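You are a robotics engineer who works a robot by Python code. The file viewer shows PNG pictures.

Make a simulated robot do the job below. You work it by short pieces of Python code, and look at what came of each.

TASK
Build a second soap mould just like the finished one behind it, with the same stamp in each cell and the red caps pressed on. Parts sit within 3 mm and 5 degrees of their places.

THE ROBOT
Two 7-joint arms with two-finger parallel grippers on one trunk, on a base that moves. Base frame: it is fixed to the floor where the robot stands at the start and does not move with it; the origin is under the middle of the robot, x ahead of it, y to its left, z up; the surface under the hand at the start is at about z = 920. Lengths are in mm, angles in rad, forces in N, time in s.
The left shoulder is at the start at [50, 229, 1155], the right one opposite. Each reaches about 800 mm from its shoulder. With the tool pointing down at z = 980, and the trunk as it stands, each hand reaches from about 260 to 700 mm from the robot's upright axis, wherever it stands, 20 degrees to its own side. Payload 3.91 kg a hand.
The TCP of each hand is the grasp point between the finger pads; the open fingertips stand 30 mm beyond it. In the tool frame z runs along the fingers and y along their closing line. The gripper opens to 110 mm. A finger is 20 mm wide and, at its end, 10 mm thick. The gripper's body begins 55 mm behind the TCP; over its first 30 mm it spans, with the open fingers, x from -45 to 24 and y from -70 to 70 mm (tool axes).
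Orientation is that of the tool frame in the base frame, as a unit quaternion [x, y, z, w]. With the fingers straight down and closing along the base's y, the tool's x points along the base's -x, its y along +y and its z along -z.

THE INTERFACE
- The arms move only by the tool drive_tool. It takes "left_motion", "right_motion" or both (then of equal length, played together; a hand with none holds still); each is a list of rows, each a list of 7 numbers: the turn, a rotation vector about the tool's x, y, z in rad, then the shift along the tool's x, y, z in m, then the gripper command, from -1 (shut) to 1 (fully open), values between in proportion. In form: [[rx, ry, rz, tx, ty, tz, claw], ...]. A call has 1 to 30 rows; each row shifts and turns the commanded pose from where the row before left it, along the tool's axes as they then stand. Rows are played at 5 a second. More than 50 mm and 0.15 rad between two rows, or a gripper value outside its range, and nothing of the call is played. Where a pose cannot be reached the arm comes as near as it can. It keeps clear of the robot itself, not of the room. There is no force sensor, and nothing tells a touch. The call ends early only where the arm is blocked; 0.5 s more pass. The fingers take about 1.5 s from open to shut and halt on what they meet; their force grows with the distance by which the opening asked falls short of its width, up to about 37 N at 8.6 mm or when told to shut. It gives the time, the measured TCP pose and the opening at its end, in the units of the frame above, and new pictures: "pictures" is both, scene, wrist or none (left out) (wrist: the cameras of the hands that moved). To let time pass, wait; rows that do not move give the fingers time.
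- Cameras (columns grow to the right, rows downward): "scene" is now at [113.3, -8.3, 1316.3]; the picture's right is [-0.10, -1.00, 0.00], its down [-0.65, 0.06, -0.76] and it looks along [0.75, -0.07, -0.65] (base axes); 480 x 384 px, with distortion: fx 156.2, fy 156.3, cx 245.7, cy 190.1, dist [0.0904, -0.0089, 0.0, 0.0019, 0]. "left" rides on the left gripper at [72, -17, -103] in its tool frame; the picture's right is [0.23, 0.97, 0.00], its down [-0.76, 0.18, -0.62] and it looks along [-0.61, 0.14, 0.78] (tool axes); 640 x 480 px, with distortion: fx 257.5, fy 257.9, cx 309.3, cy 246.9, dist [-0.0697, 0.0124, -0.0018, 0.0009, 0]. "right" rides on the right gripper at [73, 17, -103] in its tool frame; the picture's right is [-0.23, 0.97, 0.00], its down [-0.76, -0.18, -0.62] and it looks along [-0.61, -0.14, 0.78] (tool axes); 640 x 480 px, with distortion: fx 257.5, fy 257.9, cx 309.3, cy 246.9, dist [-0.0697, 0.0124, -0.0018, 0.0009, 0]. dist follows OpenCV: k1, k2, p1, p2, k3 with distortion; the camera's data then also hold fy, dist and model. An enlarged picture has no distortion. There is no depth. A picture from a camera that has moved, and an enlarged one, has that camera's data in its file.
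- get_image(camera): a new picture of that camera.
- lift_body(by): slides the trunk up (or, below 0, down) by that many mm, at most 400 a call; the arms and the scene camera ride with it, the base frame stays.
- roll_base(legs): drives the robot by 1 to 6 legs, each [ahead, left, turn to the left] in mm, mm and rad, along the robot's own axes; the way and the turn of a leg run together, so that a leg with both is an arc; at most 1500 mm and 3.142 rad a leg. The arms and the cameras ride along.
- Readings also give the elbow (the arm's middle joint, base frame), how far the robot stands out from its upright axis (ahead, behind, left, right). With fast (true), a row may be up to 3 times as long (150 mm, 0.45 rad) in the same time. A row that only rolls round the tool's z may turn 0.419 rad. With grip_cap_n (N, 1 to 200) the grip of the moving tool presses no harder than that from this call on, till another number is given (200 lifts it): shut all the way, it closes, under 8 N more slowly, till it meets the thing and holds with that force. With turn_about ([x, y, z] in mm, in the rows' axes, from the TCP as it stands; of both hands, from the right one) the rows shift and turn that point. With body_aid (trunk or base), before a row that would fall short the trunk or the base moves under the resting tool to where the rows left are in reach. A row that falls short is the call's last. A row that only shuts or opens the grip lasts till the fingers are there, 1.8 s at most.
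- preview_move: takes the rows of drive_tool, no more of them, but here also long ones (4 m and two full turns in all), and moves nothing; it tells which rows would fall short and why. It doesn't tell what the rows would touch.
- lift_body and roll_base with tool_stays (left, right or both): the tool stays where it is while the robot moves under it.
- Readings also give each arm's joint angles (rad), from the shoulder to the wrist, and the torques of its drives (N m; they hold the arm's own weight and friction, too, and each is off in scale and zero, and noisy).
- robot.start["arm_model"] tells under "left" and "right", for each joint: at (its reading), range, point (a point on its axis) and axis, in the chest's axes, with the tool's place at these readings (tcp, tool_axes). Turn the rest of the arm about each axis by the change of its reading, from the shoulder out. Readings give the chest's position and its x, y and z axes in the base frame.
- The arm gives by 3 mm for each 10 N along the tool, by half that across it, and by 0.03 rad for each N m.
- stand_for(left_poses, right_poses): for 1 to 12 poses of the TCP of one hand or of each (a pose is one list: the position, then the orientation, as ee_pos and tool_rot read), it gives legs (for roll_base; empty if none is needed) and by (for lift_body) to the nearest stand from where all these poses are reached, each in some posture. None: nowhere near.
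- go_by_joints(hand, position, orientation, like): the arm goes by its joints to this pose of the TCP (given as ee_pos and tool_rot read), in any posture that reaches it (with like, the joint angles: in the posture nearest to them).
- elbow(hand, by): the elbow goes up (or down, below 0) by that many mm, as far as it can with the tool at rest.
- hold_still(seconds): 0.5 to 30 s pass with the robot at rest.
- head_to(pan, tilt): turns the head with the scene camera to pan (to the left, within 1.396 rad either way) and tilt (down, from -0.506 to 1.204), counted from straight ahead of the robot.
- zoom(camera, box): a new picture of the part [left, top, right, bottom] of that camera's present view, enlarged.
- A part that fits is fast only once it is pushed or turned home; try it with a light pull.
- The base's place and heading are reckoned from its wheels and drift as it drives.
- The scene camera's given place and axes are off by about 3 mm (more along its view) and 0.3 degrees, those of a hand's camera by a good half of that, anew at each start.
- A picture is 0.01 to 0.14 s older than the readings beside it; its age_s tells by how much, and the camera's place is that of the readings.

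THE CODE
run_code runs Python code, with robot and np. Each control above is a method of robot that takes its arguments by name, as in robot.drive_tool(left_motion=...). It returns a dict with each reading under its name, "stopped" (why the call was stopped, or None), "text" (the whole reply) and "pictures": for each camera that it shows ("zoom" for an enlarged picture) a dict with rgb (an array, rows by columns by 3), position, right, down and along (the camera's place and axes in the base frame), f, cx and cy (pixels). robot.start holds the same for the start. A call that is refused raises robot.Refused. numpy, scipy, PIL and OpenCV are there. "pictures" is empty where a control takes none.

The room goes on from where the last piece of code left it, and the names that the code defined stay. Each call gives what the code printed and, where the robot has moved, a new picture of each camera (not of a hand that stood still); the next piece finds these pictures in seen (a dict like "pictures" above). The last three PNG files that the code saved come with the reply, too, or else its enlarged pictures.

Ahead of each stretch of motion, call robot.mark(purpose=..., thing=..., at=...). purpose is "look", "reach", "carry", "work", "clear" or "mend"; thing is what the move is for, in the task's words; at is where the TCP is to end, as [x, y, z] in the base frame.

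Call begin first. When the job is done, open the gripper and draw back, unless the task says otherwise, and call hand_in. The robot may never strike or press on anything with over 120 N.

Request:
begin()

```text
The code runs in /workdir/runs/start0.
time_s: 0.0
left_ee_pos: [320.6, 148.5, 1205.9]
left_tool_rot: [-0.001, 1.0, 0.0, 0.001]
left_width: 109.8
left_joint angles: [2.232, 0.738, -1.489, 1.967, 2.246, -1.838, 1.344]
left_joint torques: [8.82, -1.47, 4.26, -3.51, -0.05, -0.04, 0.04]
left_elbow: [240.2, 422.2, 1304.0]
right_ee_pos: [396.7, -129.6, 1185.0]
right_tool_rot: [0.0, 1.0, 0.0, 0.0]
right_width: 109.9
right_joint angles: [2.042, 0.613, -1.447, 1.749, -1.103, 1.873, -1.908]
right_joint torques: [11.97, 0.31, 4.52, -1.23, -0.03, -0.06, -0.14]
right_elbow: [285.0, -390.0, 1280.6]
trunk travel left (down, up): [-375.0, 128.0]
robot x, y, heading: [2.3, -3.7, -0.002]
stands out: [441.0, 295.0, 483.0, 453.0]
chest position: [-0.1, 0.7, 1155.4]
chest axes: [[1.0, 0.0, 0.0], [0.0, 1.0, 0.0], [0.0, 0.0, 1.0]]
head pan, tilt: [-0.098, 0.712]
at 0 s; pictures: scene, right, left
```

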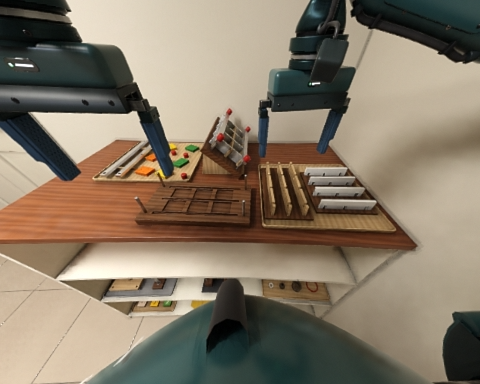

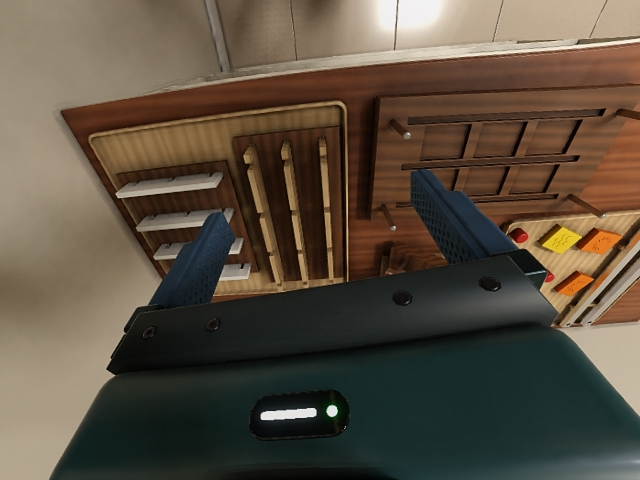

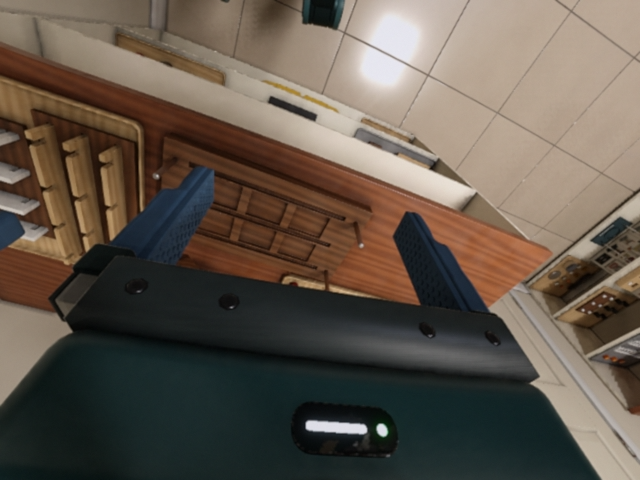

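```python
import pickle
from PIL import Image
print(robot.start.keys())
print({k:v for k,v in robot.start['pictures']['scene'].items() if k!='rgb'})
print(robot.start['arm_model'])
def Z(cam,box,name):
    r=robot.zoom(camera=cam,box=box)
    p=r['pictures']['zoom']
    Image.fromarray(p['rgb']).save(name)
    return p
z1=Z('scene',[185,100,275,190],'z1.png')
z2=Z('scene',[85,125,215,195],'z2.png')
z3=Z('scene',[250,145,405,245],'z3.png')
print(z1['rgb'].shape,{k:v for k,v in z1.items() if k!='rgb'})
```

```text
dict_keys(['stopped', 'text', 'time_s', 'left_ee_pos', 'left_tool_rot', 'left_width', 'left_joint angles', 'left_joint torques', 'left_elbow', 'right_ee_pos', 'right_tool_rot', 'right_width', 'right_joint angles', 'right_joint torques', 'right_elbow', 'trunk travel left (down, up)', 'robot x, y, heading', 'stands out', 'chest position', 'chest axes', 'head pan, tilt', 'pictures', 'arm_model'])
{'position': array([ 113.3,   -8.3, 1316.3]), 'right': array([-0.0984, -0.9951,  0.    ]), 'down': array([-0.6509,  0.0644, -0.7564]), 'along': array([ 0.7528, -0.0744, -0.6541]), 'f': 156.2, 'cx': 245.7, 'cy': 190.1, 'fy': 156.3, 'dist': array([ 0.0904, -0.0089,  0.    ,  0.0019,  0.    ]), 'model': 'radial', 'age_s': 0.117}
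{'left': {'at': [2.23228, 0.73845, -1.48894, 1.96681, 2.24641, -1.83818, 1.34321], 'range': [[-1.15192, 2.96706], [-0.40143, 2.56563], [-2.56563, 2.56563], [0.03491, 2.51327], [-2.86234, 2.86234], [-2.00713, 2.00713], [-3.00197, 3.00197]], 'point': [[50.0, 164.6, 0.0], [50.0, 229.0, 0.0], [104.3, 291.6, 42.2], [240.5, 422.9, 150.4], [275.8, 339.5, 187.8], [320.0, 147.8, 241.8], [320.0, 147.8, 186.8]], 'axis': [[0.0, -1.0, 0.0], [-0.6143, 0.0, 0.7891], [-0.5835, -0.6732, -0.4543], [0.6557, -0.0604, -0.7526], [-0.2171, 0.9396, -0.2645], [-0.9743, -0.225, 0.0001], [0.0, 0.0004, 1.0]], 'slides': [False, False, False, False, False, False, False], 'tcp': [320.0, 147.7, 51.8], 'tool_axes': [[-1.0, 0.0006, 0.0], [0.0006, 1.0, -0.0004], [0.0, -0.0004, -1.0]]}, 'right': {'at': [2.04204, 0.61174, -1.44723, 1.74865, -1.1034, 1.87239, -1.90817], 'range': [[-1.15192, 2.96706], [-0.40143, 2.56563], [-2.56563, 2.56563], [0.03491, 2.51327], [-2.86234, 2.86234], [-2.00713, 2.00713], [-3.00197, 3.00197]], 'point': [[50.0, -164.6, 0.0], [50.0, -229.0, 0.0], [117.8, -282.4, 34.6], [285.1, -390.8, 122.6], [331.4, -312.7, 159.7], [395.8, -128.9, 220.3], [395.9, -128.9, 165.3]], 'axis': [[0.0, -1.0, 0.0], [0.454, 0.0, -0.891], [0.7294, -0.5744, 0.3716], [-0.5136, -0.1009, 0.8521], [0.3157, 0.9011, 0.2971], [-0.9437, 0.3309, -0.0008], [0.0008, -0.0002, -1.0]], 'slides': [False, False, False, False, False, False, False], 'tcp': [396.0, -128.9, 30.3], 'tool_axes': [[-1.0, -0.0001, -0.0008], [-0.0001, 1.0, -0.0002], [0.0008, -0.0002, -1.0]]}}
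(384, 480, 3) {'position': array([ 113.3,   -8.3, 1316.3]), 'right': array([-0.0984, -0.9951,  0.    ]), 'down': array([-0.6509,  0.0644, -0.7564]), 'along': array([ 0.7528, -0.0744, -0.6541]), 'f': 685.4, 'cx': 307.6, 'cy': 384.2, 'age_s': 0.117}
at 0 s; pictures: z1.png, z2.png, z3.png
```

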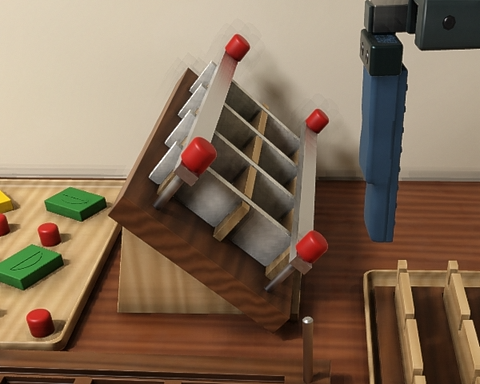

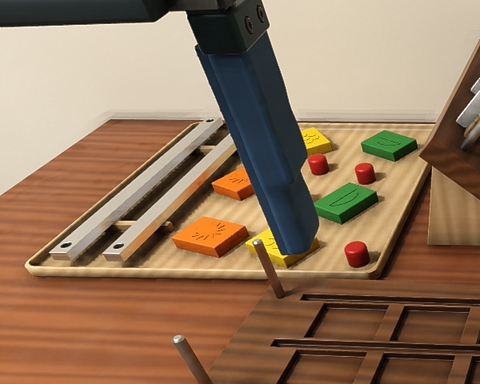

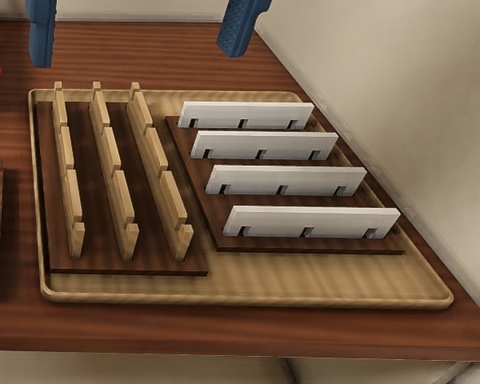

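```python
z4=Z('scene',[125,160,265,240],'z4.png')
z5=Z('right',[350,70,640,260],'z5.png')
z6=Z('right',[80,90,380,310],'z6.png')
```

```text
at 0 s; pictures: z4.png, z5.png, z6.png
```

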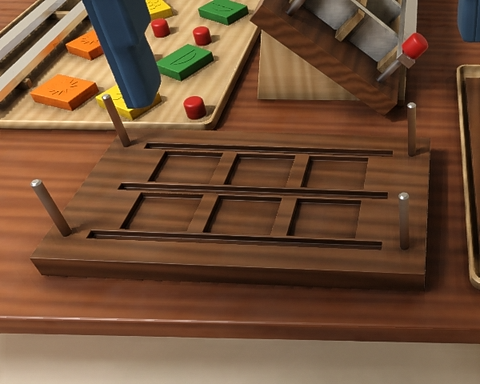

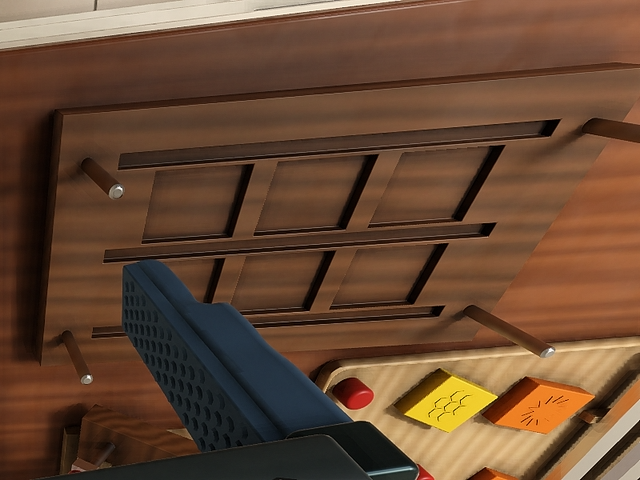

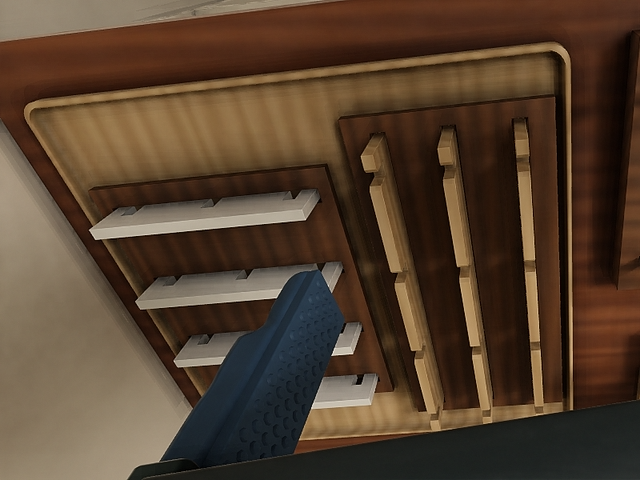

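```python
import cv2, pickle, time
from scipy.spatial.transform import Rotation as Rot
from PIL import Image, ImageDraw
np.set_printoptions(precision=3,suppress=True,linewidth=160)
def cam(p): return {k:v for k,v in p.items() if k!='rgb'}
def proj(p,P):
    P=np.asarray(P,float); d=P-p['position']
    z=d@p['along']; x=(d@p['right'])/z; y=(d@p['down'])/z
    if 'dist' in p:
        k1,k2,p1,p2,k3=p['dist']; r2=x*x+y*y; s=1+k1*r2+k2*r2*r2+k3*r2**3
        x,y=x*s+2*p1*x*y+p2*(r2+2*x*x), y*s+p1*(r2+2*y*y)+2*p2*x*y
    return np.stack([p['f']*x+p['cx'],p.get('fy',p['f'])*y+p['cy']],-1)
def ray(p,uv):
    uv=np.asarray(uv,float)
    if 'dist' in p:
        K=np.array([[p['f'],0,p['cx']],[0,p.get('fy',p['f']),p['cy']],[0,0,1]])
        xy=cv2.undistortPointsIter(uv.reshape(-1,1,2),K,np.array(p['dist']),None,None,(3,100,1e-9)).reshape(uv.shape)
    else: xy=(uv-[p['cx'],p['cy']])/p['f']
    d=xy[...,:1]*p['right']+xy[...,1:]*p['down']+p['along']
    return d/np.linalg.norm(d,axis=-1,keepdims=True)
def onz(p,uv,z):
    d=ray(p,uv); t=(z-p['position'][2])/d[...,2:]
    return p['position']+t*d
def tri(obs):
    A=np.zeros((3,3));b=np.zeros(3)
    for p,uv in obs:
        d=ray(p,uv);M=np.eye(3)-np.outer(d,d);A+=M;b+=M@p['position']
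    X=np.linalg.solve(A,b)
    return X,[round(float(np.linalg.norm(np.cross(X-p['position'],ray(p,uv)))),2) for p,uv in obs]
def shot(camname,box=None,n=6):
    # tiles of enlarged pictures
    W,H=(480,384) if camname=='scene' else (640,480)
    if box is None: box=[0,0,W,H]
    w,h=W/n,H/n; T=[]
    nx=max(1,int(np.ceil((box[2]-box[0])/(w*.85))));ny=max(1,int(np.ceil((box[3]-box[1])/(h*.85))))
    for i in range(nx):
        for j in range(ny):
            cx=box[0]+(box[2]-box[0])*(i+.5)/nx; cy=box[1]+(box[3]-box[1])*(j+.5)/ny
            l=min(max(cx-w/2,0),W-w);t=min(max(cy-h/2,0),H-h)
            T.append(robot.zoom(camera=camname,box=[int(l),int(t),int(l+w),int(t+h)])['pictures']['zoom'])
    return T
def sample(T,P):
    out=np.zeros(P.shape[:2]+(3,),np.float32);best=np.full(P.shape[:2],-1e9)
    for p in T:
        uv=proj(p,P).astype(np.float32);H,W=p['rgb'].shape[:2]
        m=np.minimum(np.minimum(uv[...,0],W-1-uv[...,0]),np.minimum(uv[...,1],H-1-uv[...,1]))
        m[((P-p['position'])@p['along'])<=0]=-1
        s=(m>=0)&(m>best)
        if s.any():
            im=cv2.remap(p['rgb'],uv[...,0],uv[...,1],cv2.INTER_CUBIC);out[s]=im[s];best[s]=m[s]
    return out.astype(np.uint8)
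def ortho(T,x0,x1,y0,y1,z,s=3,name=None,grid=20,gain=1.0):
    xs=x1-np.arange(int((x1-x0)*s))/s; ys=y1-np.arange(int((y1-y0)*s))/s
    P=np.stack([np.repeat(xs[:,None],len(ys),1),np.repeat(ys[None],len(xs),0),np.full((len(xs),len(ys)),float(z))],-1)
    im=sample(T,P)
    if name:
        I=Image.fromarray(np.clip(im*gain,0,255).astype(np.uint8));D=ImageDraw.Draw(I,'RGBA')
        for x in range(int(np.ceil(x0/grid))*grid,int(x1)+1,grid):
            D.line([(0,(x1-x)*s),(I.width,(x1-x)*s)],fill=(0,255,255,70));D.text((2,(x1-x)*s+1),str(x),fill=(0,255,255,255))
        for y in range(int(np.ceil(y0/grid))*grid,int(y1)+1,grid):
            D.line([((y1-y)*s,0),((y1-y)*s,I.height)],fill=(0,255,255,70));D.text(((y1-y)*s+2,2),str(y),fill=(0,255,255,255))
        I.save(name)
    return im
t=time.time()
S0=shot('scene',[70,95,420,255]);R0=shot('right',[50,50,640,340],4);L0=shot('left',[0,60,420,320],4)
print(time.time()-t,len(S0),len(R0),len(L0))
pickle.dump((S0,R0,L0),open('start.pkl','wb'))
ortho(S0,260,800,-450,450,920,1.5,'o1.png',50);ortho(R0,260,800,-450,450,920,1.5,'o2.png',50);ortho(L0,260,800,-450,450,920,1.5,'o3.png',50);
```

```text
26.94677209854126 18 15 12
at 0 s; pictures: o1.png, o2.png, o3.png
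```

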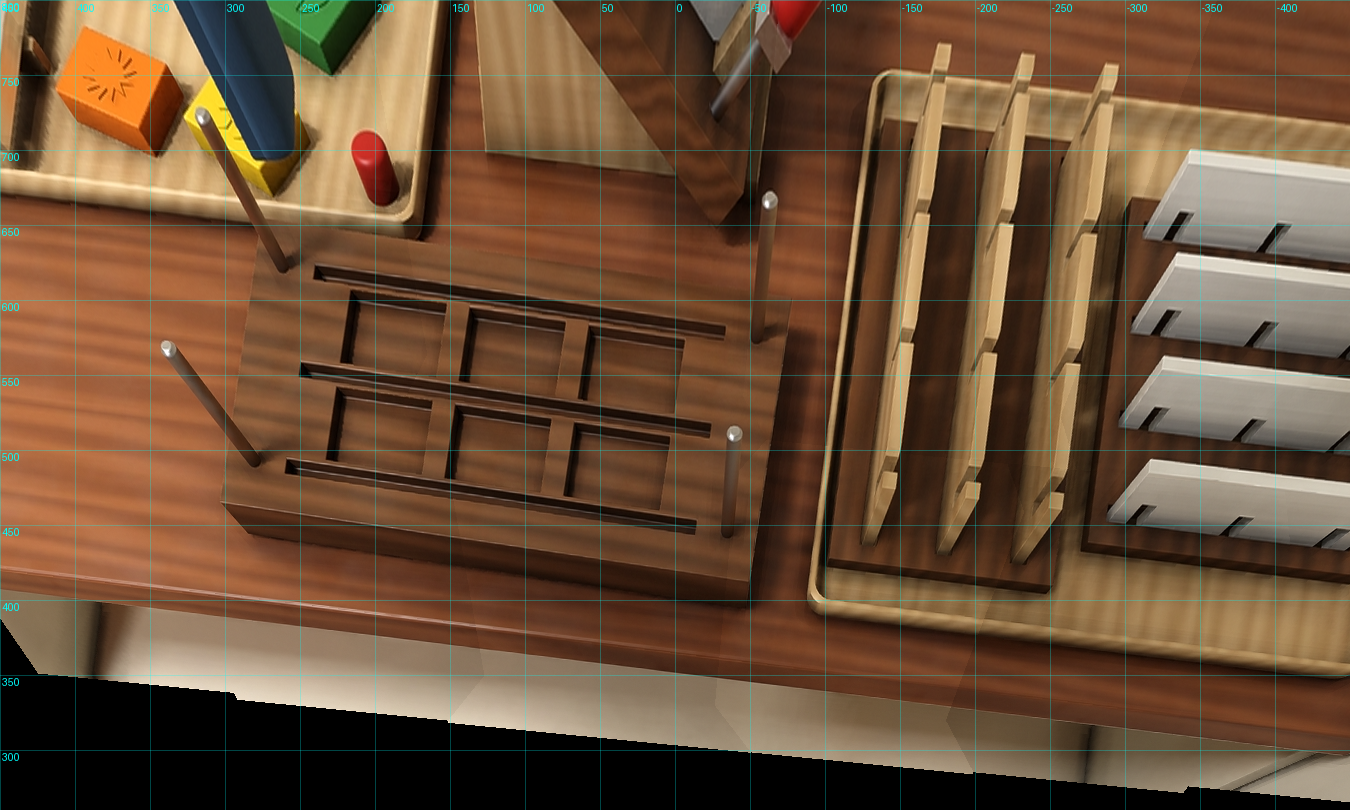

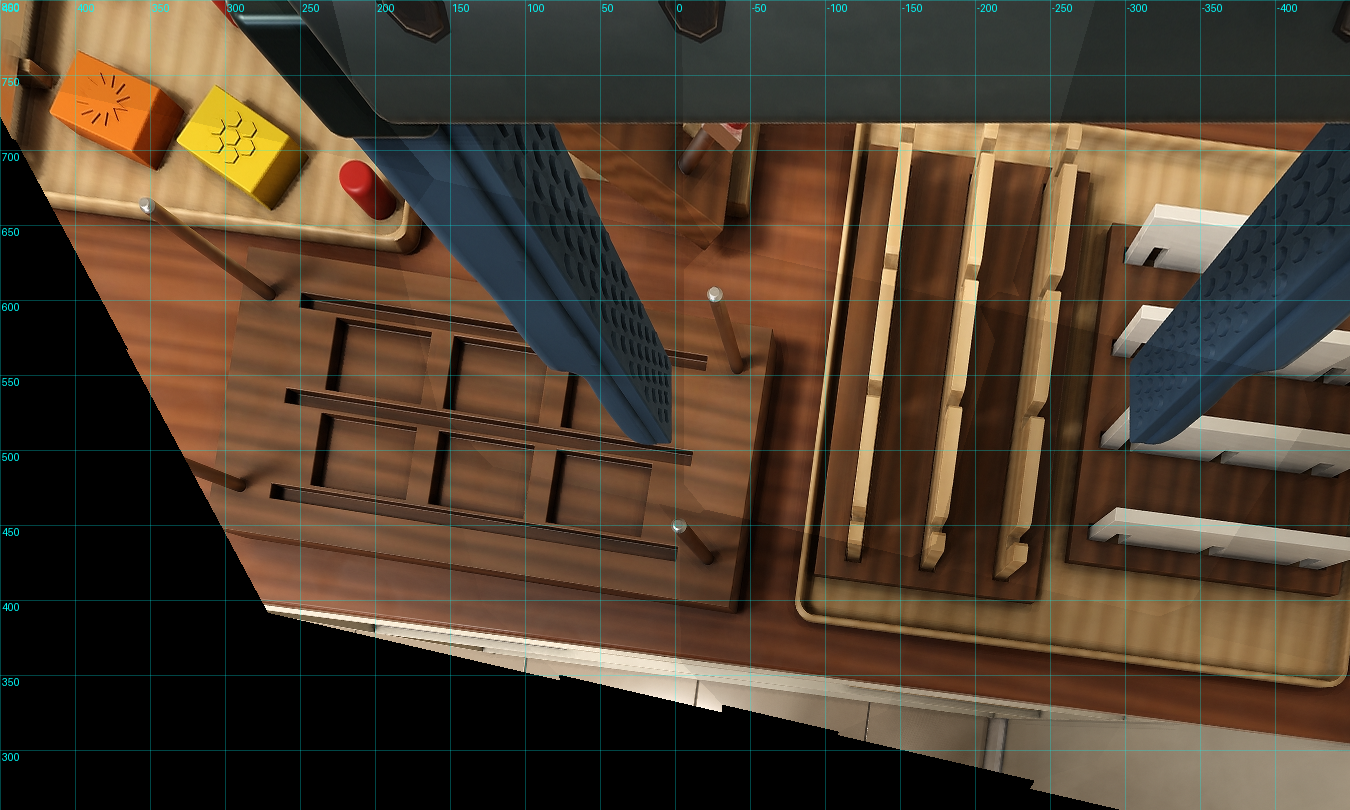

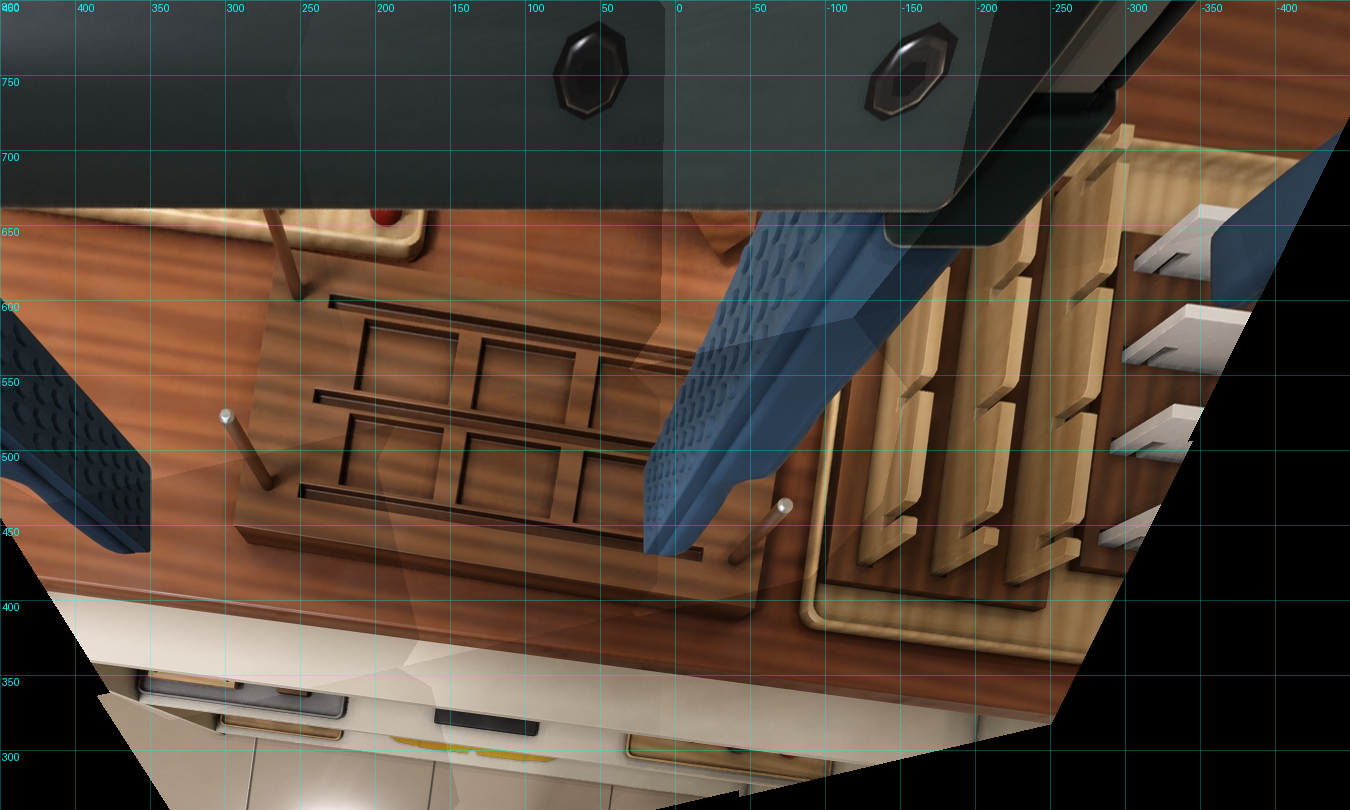

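```python
def opt(uv,x1,y1,z,s): return np.array([x1-uv[1]/s,y1-uv[0]/s,z])
def tri2(obs):
    A=np.zeros((3,3));b=np.zeros(3);L=[]
    for c,P in obs:
        d=P-c;d=d/np.linalg.norm(d);M=np.eye(3)-np.outer(d,d);A+=M;b+=M@c;L.append((c,d))
    X=np.linalg.solve(A,b)
    return X,[round(float(np.linalg.norm(np.cross(X-c,d))),2) for c,d in L]
cs,cr,cl=S0[0]['position'],R0[0]['position'],L0[0]['position']
print(cs,cr,cl)
def t3(a,b,c):
    return tri2([(C,opt(u,800,450,920,1.5)) for C,u in ((cs,a),(cr,b),(cl,c)) if u is not None])
for n,a,b,c in [('pinNR',(734,433),(679,525),(786,505)),('pinFR',(770,199),(715,294),None),('pinNL',(168,346),None,(226,415)),('pinFL',(203,116),(146,205),None),
 ('groove1 L near',(286,472),(270,497),(298,497)),('groove3 L far',(314,266),(301,293),(330,295)),('groove2 L far',(300,363),(286,389),(315,390)),
 ('plate NR top',(749,581),(735,611),(756,607)),('plate NL top',(222,502),None,(234,525)),
 ('orange far',(86,27),(79,51),None),('orange L',(57,90),(50,110),None),('orange near',(147,150),(134,163),None),
 ('rack NR',(1049,591),(1032,602),(1046,606)),('white1 top L',(1151,459),(1117,507),None),('white4 topL',(1190,150),(1156,204),(1200,204)),
 ('wood3 top near',(1061,505),(1026,561),(1079,553)),('cap',(367,145),(355,174),None)]:
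    print(n,*t3(a,b,c))
ortho(S0,620,1100,80,650,940,2,'o1.png',50);
ortho(S0,300,760,-520,-60,965,2.5,'o2.png',50);
```

```text
[ 113.3   -8.3 1316.3] [ 323.7 -111.7 1289.4] [ 247.5  132.8 1309.1]
pinNR [ 418.233  -29.786 1009.016] [3.56, 1.44, 4.21]
pinFR [ 528.701  -49.533 1019.194] [0.04, 0.04]
pinNL [ 459.32   257.717 1013.456] [2.67, 2.67]
pinFL [ 580.059  238.818 1011.726] [0.97, 0.97]
groove1 L near [457.052 241.947 946.956] [2.72, 0.97, 3.6]
groove3 L far [582.67  222.589 947.677] [2.78, 0.96, 3.59]
groove2 L far [523.432 231.786 947.554] [2.57, 1.01, 3.51]
plate NR top [388.162 -44.54  946.714] [3.89, 0.78, 3.83]
plate NL top [435.814 279.422 950.973] [2.59, 2.59]
orange far [739.45  366.854 943.744] [1.41, 1.41]
orange L [705.101 388.394 940.963] [1.04, 1.04]
orange near [670.627 334.058 940.301] [0.43, 0.43]
rack NR [ 393.529 -235.735  934.531] [4.07, 3.45, 3.11]
white1 top L [ 439.637 -269.474  977.103] [3.09, 3.09]
white4 topL [ 614.667 -292.202  972.484] [5.46, 1.56, 5.23]
wood3 top near [ 409.237 -216.749  976.069] [4.94, 1.8, 4.77]
cap [654.848 187.292 951.302] [1.24, 1.24]
at 0 s; pictures: o1.png, o2.png
```

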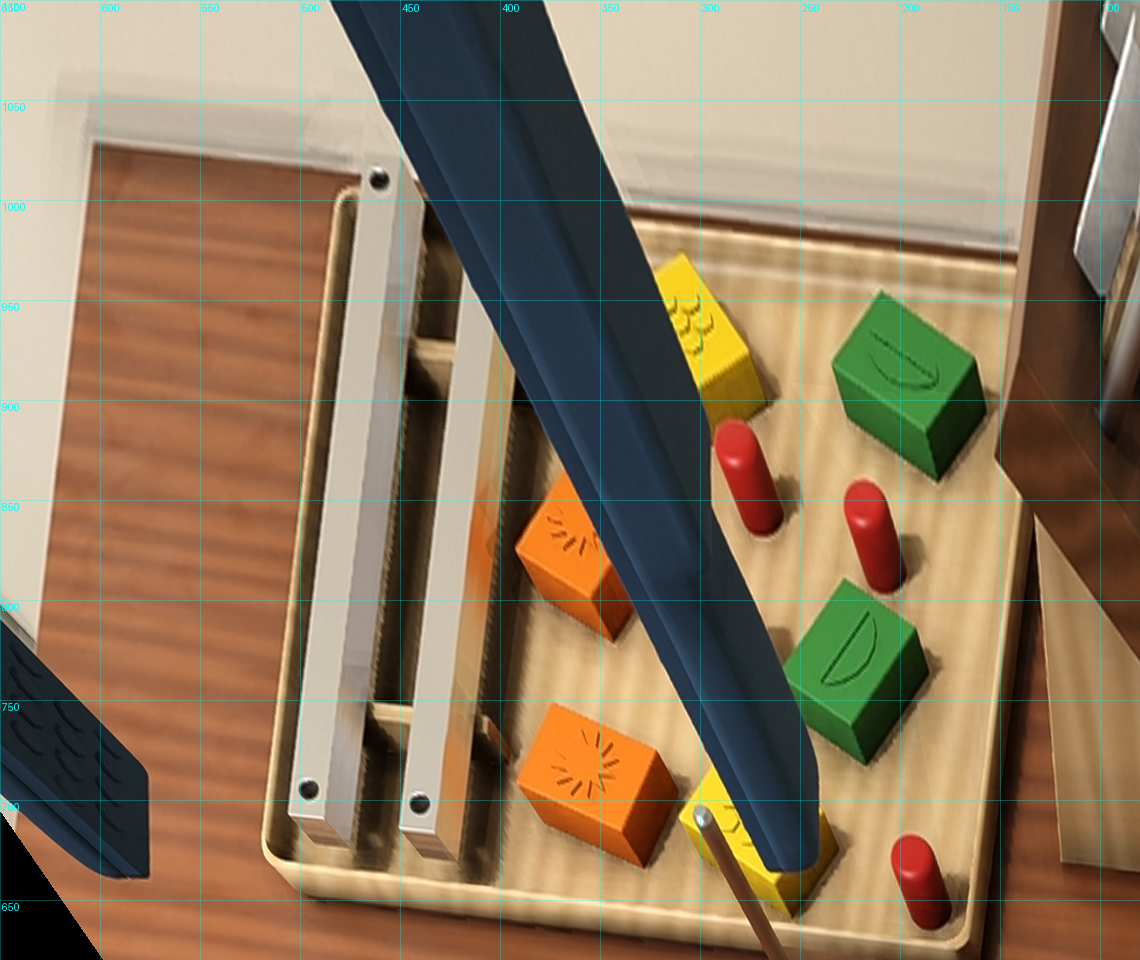

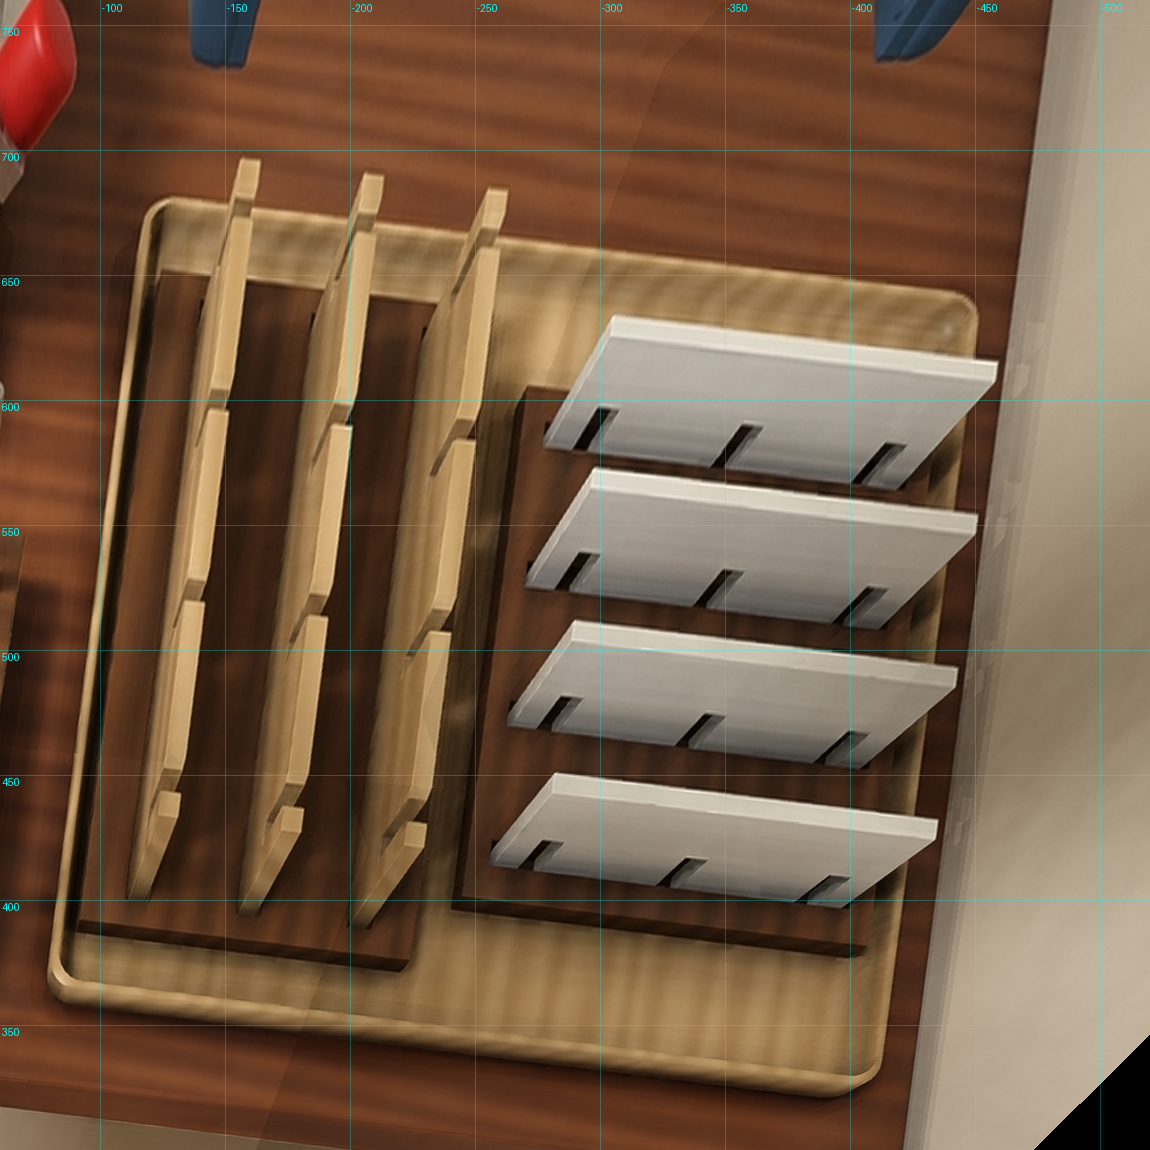

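```python
st=robot.start['pictures']
ortho([st['left']],-100,1000,-1100,1500,0,.5,'o1.png',100,1.2);ortho([st['right']],-100,1000,-1100,1500,0,.5,'o2.png',100,1.2);ortho([st['scene']],-100,1500,-1100,1500,0,.5,'o3.png',100,1.2);
q=[0,1,0,0]
for P in ([920,200,935],[920,310,935],[820,350,935],[700,360,935],[820,460,950],[460,200,955]):
    try:
        r=robot.stand_for(left_poses=[P+q]);print(P,r['text'])
    except Exception as e: print(e)
```

```text
[920, 200, 935] legs: None
by: None
[920, 310, 935] legs: None
by: None
[820, 350, 935] legs: [[75.0, 225.0, 0.0], [0.0, 0.0, -1.047]]
by: 0.0
[700, 360, 935] legs: [[75.0, 150.0, 0.0], [0.0, 0.0, -0.524]]
by: 0.0
[820, 460, 950] legs: [[75.0, 300.0, 0.0], [0.0, 0.0, -1.047]]
by: 0.0
[460, 200, 955] legs: []
by: 0.0
at 0 s; pictures: scene, o1.png, o2.png, o3.png
```

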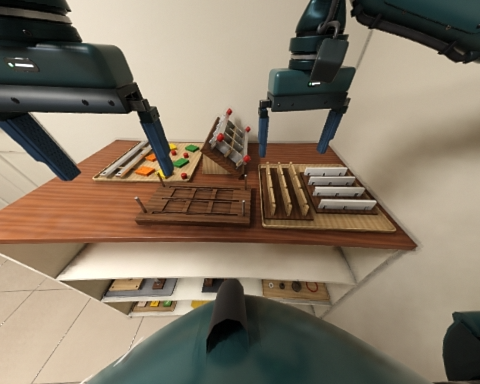

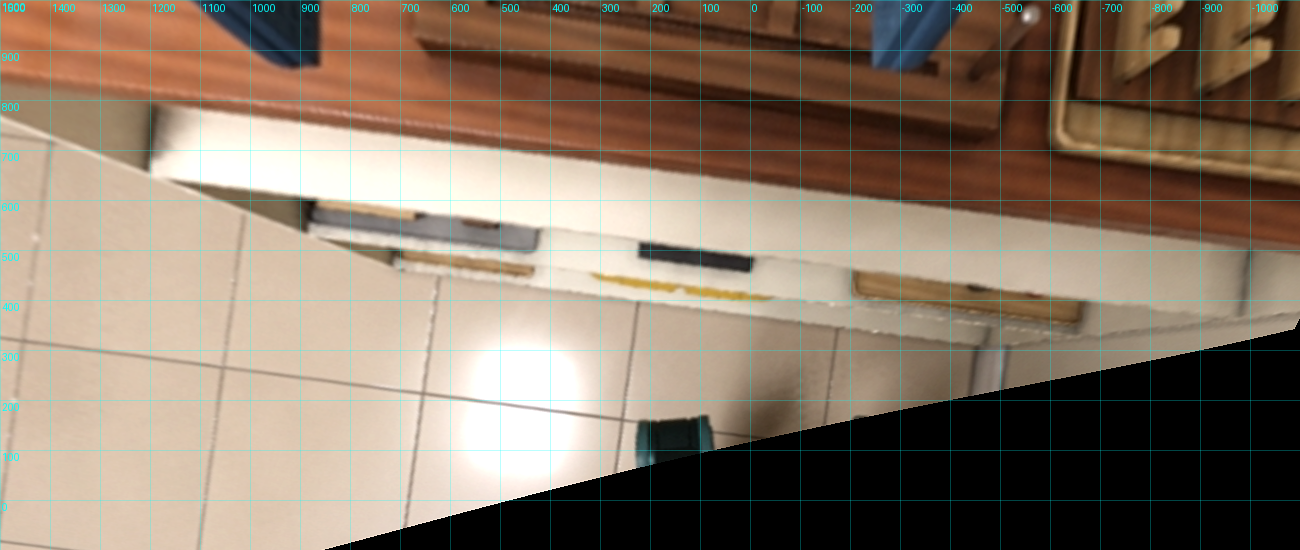

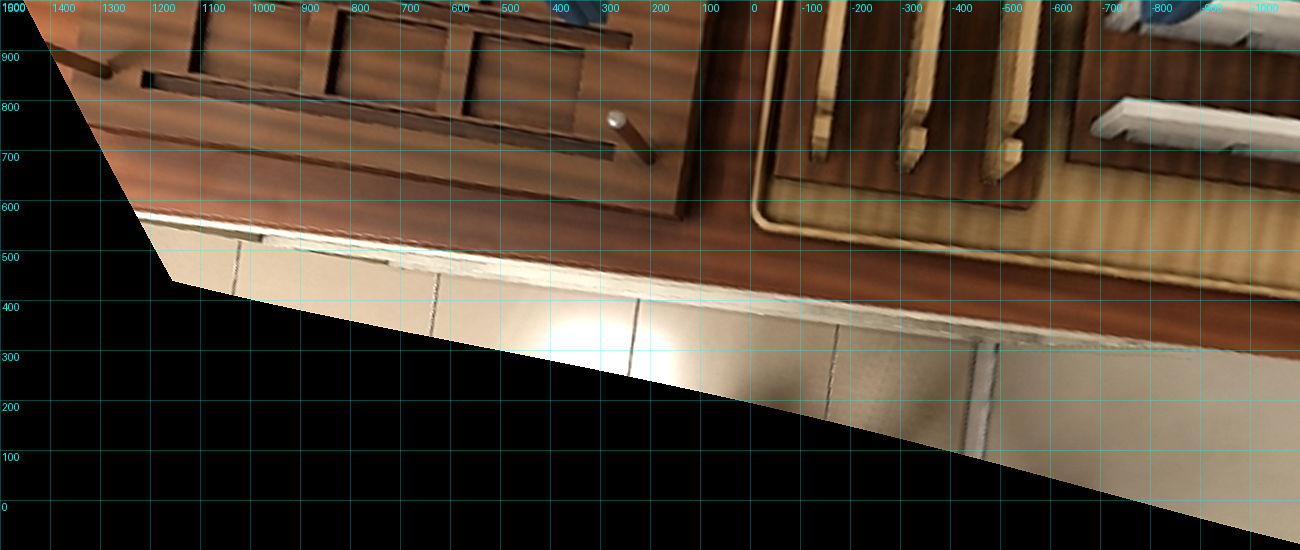

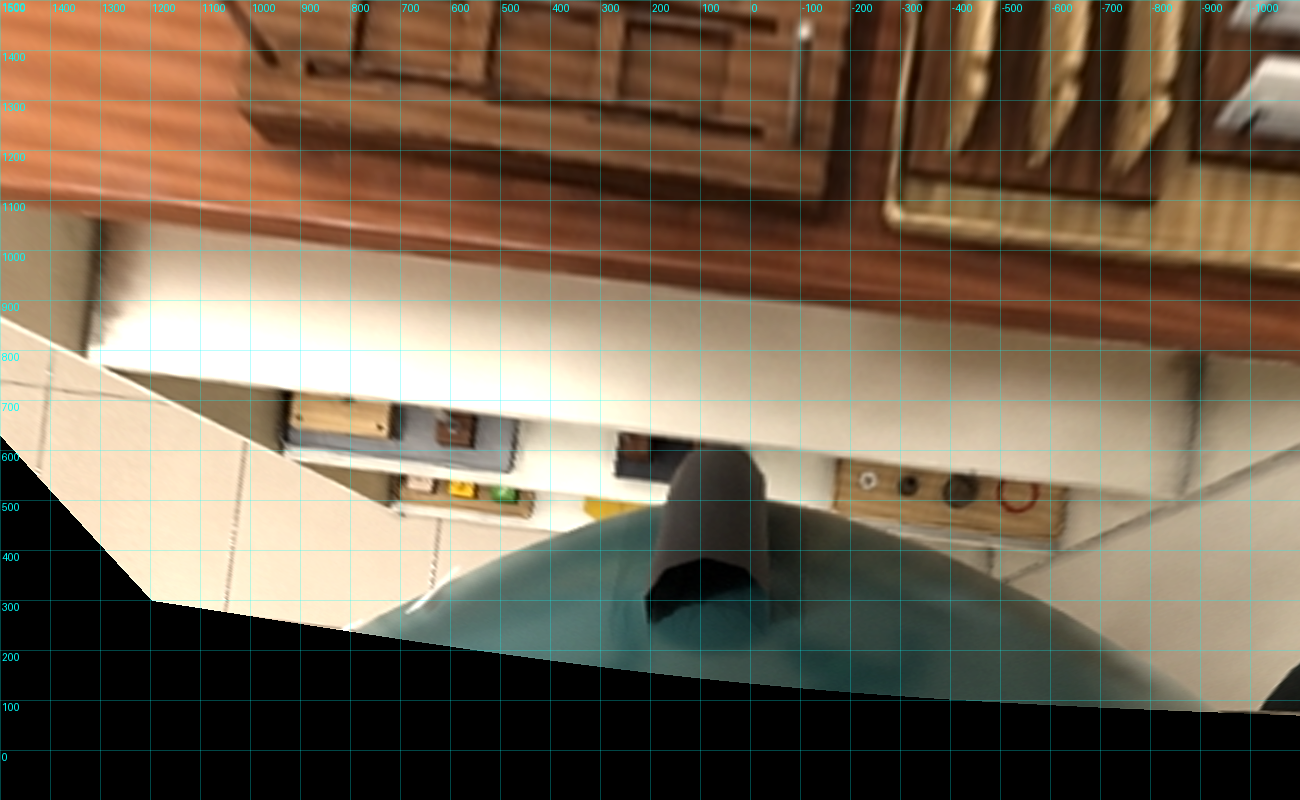

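```python
z=Z('left',[270,0,430,120],'z1.png')
def quat(yaw,tilt=0,tdir=0):
    R=Rot.from_euler('z',yaw)*Rot.from_quat([0,1,0,0])
    if tilt: R=Rot.from_rotvec(tilt*np.array([np.sin(tdir),-np.cos(tdir),0]))*R
    return R
for P,yaw,tl in (([920,200,965],0,0),([900,200,965],-.6,0),([880,200,965],-.6,0),([860,200,965],-.6,0),([920,310,965],.6,0),([900,310,965],.6,0),([880,310,965],.6,0),([920,200,965],-.6,.3),([920,200,965],-.6,.5)):
    r=robot.stand_for(left_poses=[P+list(quat(yaw,tl,yaw).as_quat())]);print(P,yaw,tl,r['text'].replace('\n',' '))
for x in (700,720,740,760,780):
    r=robot.stand_for(left_poses=[[x,229,965,0,1,0,0]],right_poses=[[x-50,-150,965,0,1,0,0]]);print(x,r['text'].replace('\n',' '))
r=robot.preview_move(right_motion=[[0,0,0,-.1,0,.1,1]]);print(r['text'],r.keys())
```

```text
[920, 200, 965] 0 0 legs: None by: None
[900, 200, 965] -0.6 0 legs: None by: None
[880, 200, 965] -0.6 0 legs: [[75.0, 225.0, 0.0], [0.0, 0.0, -1.571]] by: 0.0
[860, 200, 965] -0.6 0 legs: [[75.0, 150.0, 0.0], [0.0, 0.0, -1.047]] by: 0.0
[920, 310, 965] 0.6 0 legs: None by: None
[900, 310, 965] 0.6 0 legs: None by: None
[880, 310, 965] 0.6 0 legs: [[75.0, 300.0, 0.0], [0.0, 0.0, -1.571]] by: 0.0
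[920, 200, 965] -0.6 0.3 legs: [[75.0, 150.0, 0.0], [0.0, 0.0, -1.047]] by: 0.0
[920, 200, 965] -0.6 0.5 legs: [[75.0, 150.0, 0.0], [0.0, 0.0, -1.047]] by: 0.0
700 legs: None by: None
720 legs: None by: None
740 legs: None by: None
760 legs: None by: None
780 legs: None by: None
every row is in reach dict_keys(['stopped', 'text', 'every row is in reach', 'pictures'])
at 0 s; pictures: scene, z1.png
```

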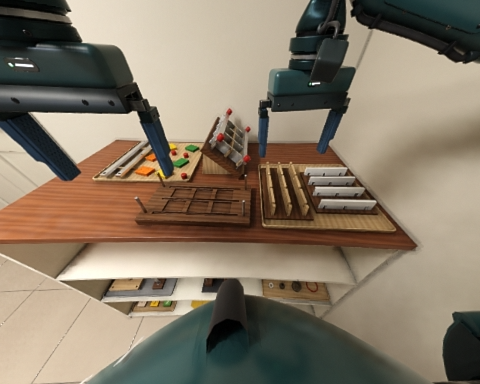

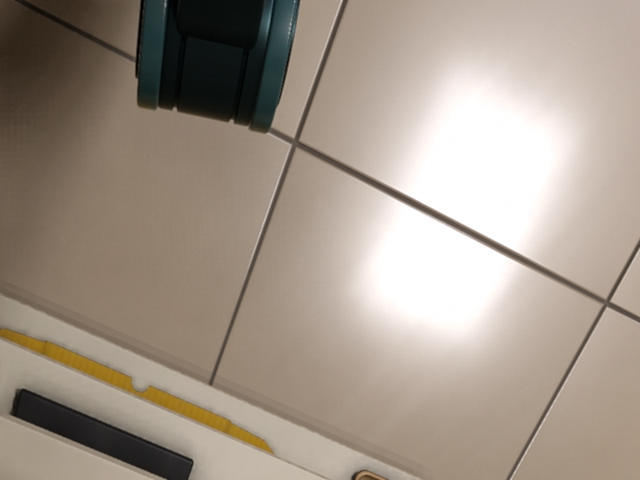

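```python
TH=np.radians(-7.4)
def uv(x,y): return (x*np.cos(TH)+y*np.sin(TH), -x*np.sin(TH)+y*np.cos(TH))
import re
for y in (100,250,400,550,700):
  for x in (700,730,760,790,820,850,880,910,940,970):
    r=robot.stand_for(left_poses=[[x,y,965,0,1,0,0]])
    L=r['legs']
    print((x,y),L,r['by'],None if not L else np.round(uv(L[0][0],L[0][1])))
    if L is None: break
```

```text
(700, 100) [[0.0, 0.0, -1.047]] 0.0 [0. 0.]
(730, 100) [[75.0, 150.0, 0.0], [0.0, 0.0, -1.047]] 0.0 [ 55. 158.]
(760, 100) [[75.0, 150.0, 0.0], [0.0, 0.0, -1.047]] 0.0 [ 55. 158.]
(790, 100) [[75.0, 150.0, 0.0], [0.0, 0.0, -1.047]] 0.0 [ 55. 158.]
(820, 100) [[75.0, 150.0, 0.0], [0.0, 0.0, -1.047]] 0.0 [ 55. 158.]
(850, 100) [[75.0, 150.0, 0.0], [0.0, 0.0, -1.047]] 0.0 [ 55. 158.]
(880, 100) [[75.0, 150.0, 0.0], [0.0, 0.0, -1.571]] 0.0 [ 55. 158.]
(910, 100) None None None
(700, 250) [[75.0, 150.0, 0.0], [0.0, 0.0, -0.524]] 0.0 [ 55. 158.]
(730, 250) [[75.0, 150.0, 0.0], [0.0, 0.0, -0.524]] 0.0 [ 55. 158.]
(760, 250) [[75.0, 150.0, 0.0], [0.0, 0.0, -1.047]] 0.0 [ 55. 158.]
(790, 250) [[75.0, 150.0, 0.0], [0.0, 0.0, -1.047]] 0.0 [ 55. 158.]
(820, 250) [[75.0, 150.0, 0.0], [0.0, 0.0, -1.047]] 0.0 [ 55. 158.]
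(850, 250) [[75.0, 150.0, 0.0], [0.0, 0.0, -1.047]] 0.0 [ 55. 158.]
(880, 250) [[75.0, 300.0, 0.0], [0.0, 0.0, -1.571]] 0.0 [ 36. 307.]
(910, 250) None None None
(700, 400) [[75.0, 150.0, 0.0], [0.0, 0.0, -0.524]] 0.0 [ 55. 158.]
(730, 400) [[75.0, 150.0, 0.0], [0.0, 0.0, -0.524]] 0.0 [ 55. 158.]
(760, 400) [[75.0, 150.0, 0.0], [0.0, 0.0, -1.047]] 0.0 [ 55. 158.]
(790, 400) [[75.0, 300.0, 0.0], [0.0, 0.0, -1.047]] 0.0 [ 36. 307.]
(820, 400) [[75.0, 300.0, 0.0], [0.0, 0.0, -1.047]] 0.0 [ 36. 307.]
(850, 400) [[75.0, 300.0, 0.0], [0.0, 0.0, -1.047]] 0.0 [ 36. 307.]
(880, 400) [[75.0, 450.0, 0.0], [0.0, 0.0, -1.571]] 0.0 [ 16. 456.]
(910, 400) None None None
(700, 550) [[75.0, 225.0, 0.0], [0.0, 0.0, -0.524]] 0.0 [ 45. 233.]
(730, 550) [[75.0, 300.0, 0.0], [0.0, 0.0, -0.524]] 0.0 [ 36. 307.]
(760, 550) [[75.0, 300.0, 0.0], [0.0, 0.0, -1.047]] 0.0 [ 36. 307.]
(790, 550) [[75.0, 450.0, 0.0], [0.0, 0.0, -1.047]] 0.0 [ 16. 456.]
(820, 550) [[75.0, 450.0, 0.0], [0.0, 0.0, -1.047]] 0.0 [ 16. 456.]
(850, 550) [[150.0, 750.0, 0.0], [0.0, 0.0, -1.571]] 0.0 [ 52. 763.]
(880, 550) [[150.0, 750.0, 0.0], [0.0, 0.0, -1.571]] 0.0 [ 52. 763.]
(910, 550) [[525.0, 1050.0, 0.0], [0.0, 0.0, -1.571]] 0.0 [ 385. 1109.]
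(940, 550) [[525.0, 1050.0, 0.0], [0.0, 0.0, -1.571]] 0.0 [ 385. 1109.]
(970, 550) [[600.0, 1050.0, 0.0], [0.0, 0.0, -1.571]] 0.0 [ 460. 1119.]
(700, 700) [[75.0, 375.0, 0.0], [0.0, 0.0, -0.524]] 0.0 [ 26. 382.]
(730, 700) [[75.0, 450.0, 0.0], [0.0, 0.0, -0.524]] 0.0 [ 16. 456.]
(760, 700) [[75.0, 450.0, 0.0], [0.0, 0.0, -1.047]] 0.0 [ 16. 456.]
(790, 700) [[75.0, 600.0, 0.0], [0.0, 0.0, -1.047]] 0.0 [ -3. 605.]
(820, 700) [[150.0, 750.0, 0.0], [0.0, 0.0, -1.047]] 0.0 [ 52. 763.]
(850, 700) [[150.0, 750.0, 0.0], [0.0, 0.0, -1.047]] 0.0 [ 52. 763.]
(880, 700) [[150.0, 750.0, 0.0], [0.0, 0.0, -1.047]] 0.0 [ 52. 763.]
(910, 700) [[450.0, 1050.0, 0.0], [0.0, 0.0, -1.047]] 0.0 [ 311. 1099.]
(940, 700) [[525.0, 1050.0, 0.0], [0.0, 0.0, -1.047]] 0.0 [ 385. 1109.]
(970, 700) [[525.0, 1050.0, 0.0], [0.0, 0.0, -1.047]] 0.0 [ 385. 1109.]
at 0 s; pictures: scene
```

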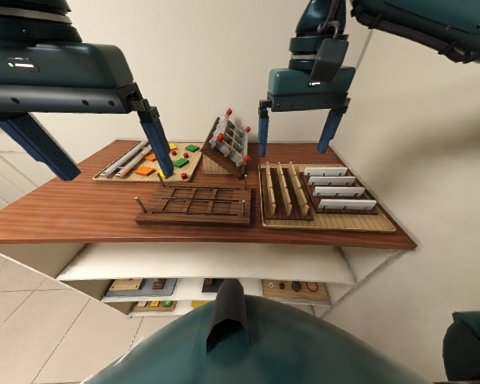

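```python
from scipy.optimize import least_squares
Rt=Rot.from_euler('z',TH)
def T2B(p): return Rt.apply(p)
def B2T(p): return Rt.inv().apply(p)
obj=np.array([[145,61,0],[145,-61,0],[-145,61,0],[-145,-61,0]],float)
px=np.array([(237,46),(317,120),(198,153),(311,246)],float)
def f(x): return (proj(z1,Rot.from_rotvec(x[3:]).apply(obj)+x[:3])-px).ravel()
s=least_squares(f,[800,0,1080,.6,0,-.1]);print(s.x,s.fun)
Rm=Rot.from_rotvec(s.x[3:]);print(B2T(Rm.apply(obj)+s.x[:3]),'normal',B2T(Rm.apply([0,0,1])),B2T(Rm.apply([1,0,0])))
print('plate corners',B2T(Rm.apply([[a,b,-70] for a in(-165,165) for b in (-88,88)])+s.x[:3]))
AM=robot.start['arm_model']
def fk(h,q):
    m=AM[h];R=np.eye(3);t=np.zeros(3);pts=[]
    for i in range(7):
        p=np.array(m['point'][i]);a=np.array(m['axis'][i]);a=a/np.linalg.norm(a)
        pts.append(R@p+t)
        Ri=Rot.from_rotvec(a*(q[i]-m['at'][i])).as_matrix()
        t=t+R@(p-Ri@p);R=R@Ri
    return R@np.array(m['tcp'])+t,R@np.array(m['tool_axes']).T,np.array(pts)
def ik(h,p,R,q0,w=0.02):
    lo,hi=np.array(AM[h]['range']).T
    def f(q):
        a,b,_=fk(h,q);return np.r_[(a-p)/100,Rot.from_matrix(R.as_matrix().T@b).as_rotvec()*2,w*(q-q0)]
    s=least_squares(f,np.clip(q0,lo+.031,hi-.031),bounds=(lo+.03,hi-.03));return s.x,np.linalg.norm(s.fun[:3])*100,np.linalg.norm(s.fun[3:6])/2
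ST=dict(robot.start)
def upd(r):
    for k,v in r.items():
        if k not in('pictures','text'): ST[k]=v
    return r
def pose(h): return np.array(ST[h+'_ee_pos'],float),Rot.from_quat(ST[h+'_tool_rot'])
def show(r,h=None):
    print('stopped:',r['stopped'],'t',ST['time_s'])
    for h in ([h] if h else ['left','right']):
        p,R=pose(h);e=(R*Rot.from_quat([0,1,0,0]).inv()).as_euler('zyx',degrees=True)
        print(h,p,'yaw,ry,rx',e,'w',ST[h+'_width'],'elbow',ST[h+'_elbow'],'q',ST[h+'_joint angles'])
    print('base',ST['robot x, y, heading'],'out',ST['stands out'],'chest',ST['chest position'])
print(AM['left']['range'])
```

```text
[ 791.464  -37.241 1059.312    0.736   -0.061   -0.117] [-0.193 -0.388  0.213  0.469  0.052  0.232 -0.063 -0.294]
[[ 934.009  110.293 1102.449]
 [ 935.297   20.069 1020.34 ]
 [ 644.039  109.944 1098.285]
 [ 645.327   19.721 1016.175]] normal [-0.01  -0.673  0.739] [1.    0.001 0.014]
plate corners [[ 626.301   46.847  945.953]
 [ 624.443  177.006 1064.406]
 [ 956.267   47.244  950.692]
 [ 954.409  177.402 1069.145]]
[[-1.15192, 2.96706], [-0.40143, 2.56563], [-2.56563, 2.56563], [0.03491, 2.51327], [-2.86234, 2.86234], [-2.00713, 2.00713], [-3.00197, 3.00197]]
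at 0 s; pictures: none, as the robot has not moved
```

```python
from scipy.spatial.transform import Slerp
from scipy.ndimage import gaussian_filter1d
DOWN=Rot.from_quat([0,1,0,0])
def g_of(w): return float(np.clip(w/55-1,-1,1))
GR={'left':1.0,'right':1.0}
def plan(h,wps,v=38,w=0.12,start=None,blend=0.12,minrows=3):
    # wps: list of (pos,Rot,width or None); smooth, eased path
    p0,R0=start if start else pose(h)
    P=[p0];Rs=[R0];G=[GR[h]]
    for p,R,wd in wps:
        P.append(np.array(p,float));Rs.append(R);G.append(G[-1] if wd is None else g_of(wd))
    P=np.array(P);c=[0]
    for i in range(1,len(P)):
        c.append(c[-1]+max(np.linalg.norm(P[i]-P[i-1])/v,(Rs[i]*Rs[i-1].inv()).magnitude()/w,1e-3))
    c=np.array(c);L=c[-1];N=400;s=np.linspace(0,L,N)
    PP=np.stack([np.interp(s,c,P[:,k]) for k in range(3)],1)
    Q=Slerp(c,Rot.concatenate(Rs))(np.clip(s,0,L)).as_quat()
    for i in range(1,N):
        if Q[i]@Q[i-1]<0:Q[i]*=-1
    if len(P)>2:
        sg=min(0.5,blend*L)/L*N;k=int(4*sg)+1;k=min(k,N-1)
        def sm(A):
            B=np.vstack([2*A[0]-A[k:0:-1],A,2*A[-1]-A[-2:-k-2:-1]]);return gaussian_filter1d(B,sg,axis=0,truncate=k/sg)[k:-k]
        PP=sm(PP);Q=sm(Q)
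    n=max(minrows,int(np.ceil(L+1.5)))
    tt=np.linspace(0,n,2000);ra=min(2.0,n/2);vel=np.minimum(1,np.minimum(tt,n-tt)/ra+0.1);ss=np.cumsum(vel);ss=(ss-ss[0])/(ss[-1]-ss[0])*L
    si=np.interp(np.arange(1,n+1),tt,ss)
    out=[]
    for x in si:
        p=np.array([np.interp(x,s,PP[:,k]) for k in range(3)]);q=np.array([np.interp(x,s,Q[:,k]) for k in range(4)])
        out.append((p,Rot.from_quat(q),float(np.interp(x,c,G))))
    rows=[];p,R=p0,R0
    for a,b,g in out:
        rows.append([*(R.inv()*b).as_rotvec(),*(R.inv().apply(a-p)/1000),g]);p,R=a,b
    return [[float(x) for x in r] for r in rows]
def play(h,rows,**kw):
    for i in range(0,len(rows),30):
        r=upd(robot.drive_tool(**{h+'_motion':rows[i:i+30]},**kw))
        GR[h]=rows[min(i+29,len(rows)-1)][6]
        if r['stopped']: print('STOPPED',r['stopped']);print(r['text']);break
    return r
def prev(h,rows):
    r=robot.preview_move(**{h+'_motion':rows[:30]});return r['text']
def TQ(yaw,tilt=0,tdir=None):
    # degrees, table frame
    return quat(np.radians(yaw)+TH,np.radians(tilt),np.radians(yaw if tdir is None else tdir)+TH)
A=T2B([55,130,0]);print(A)
robot.mark(purpose='look',thing='finished soap mould',at=[620,-80,1150])
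# straight-line equivalent of an arc leg
def leg(dx,dy,dth):
    if abs(dth)<1e-6: return [float(dx),float(dy),0.0]
    M=np.array([[np.sin(dth),-(1-np.cos(dth))],[1-np.cos(dth),np.sin(dth)]])/dth
    a=np.linalg.solve(M,[dx,dy]);return [float(a[0]),float(a[1]),float(dth)]
l=leg(A[0],A[1],TH);print(l)
r=upd(robot.roll_base(legs=[l]));show(r);print(r['text'])
```

```text
[ 71.285 121.833   0.   ]
[63.318558542972, 126.26749550517901, -0.1291543646475804]
stopped: None t 2.0
left [ 406.5  227.9 1206. ] yaw,ry,rx [-7.11  0.   -0.  ] w 109.8 elbow [360.4, 511.5, 1307.4] q [2.232, 0.738, -1.489, 1.967, 2.246, -1.838, 1.344]
right [ 446.7  -56.8 1185. ] yaw,ry,rx [-7.11  0.   -0.  ] w 109.9 elbow [306.6, -302.7, 1280.9] q [2.042, 0.613, -1.447, 1.749, -1.103, 1.873, -1.908]
base [70.6, 119.8, -0.126] out [441.0, 295.0, 484.0, 453.0] chest [69.5, 119.8, 1154.9]
time_s: 2.0
left_ee_pos: [406.5, 227.9, 1206.0]
left_tool_rot: [0.062, 0.998, 0.0, 0.0]
left_width: 109.8
left_joint angles: [2.232, 0.738, -1.489, 1.967, 2.246, -1.838, 1.344]
left_joint torques: [9.03, -1.43, 4.27, -3.49, -0.05, -0.01, 0.05]
left_elbow: [360.4, 511.5, 1307.4]
right_ee_pos: [446.7, -56.8, 1185.0]
right_tool_rot: [0.062, 0.998, 0.0, 0.0]
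right_width: 109.9
right_joint angles: [2.042, 0.613, -1.447, 1.749, -1.103, 1.873, -1.908]
right_joint torques: [11.91, 0.35, 4.72, -1.7, -0.04, -0.05, -0.15]
right_elbow: [306.6, -302.7, 1280.9]
trunk travel left (down, up): [-375.0, 128.0]
robot x, y, heading: [70.6, 119.8, -0.126]
stands out: [441.0, 295.0, 484.0, 453.0]
chest position: [69.5, 119.8, 1154.9]
chest axes: [[0.9924, -0.1232, 0.0], [0.1232, 0.9924, -0.0002], [0.0001, 0.0002, 1.0]]
head pan, tilt: [-0.098, 0.712]
at 2 s; pictures: scene, right, left
```

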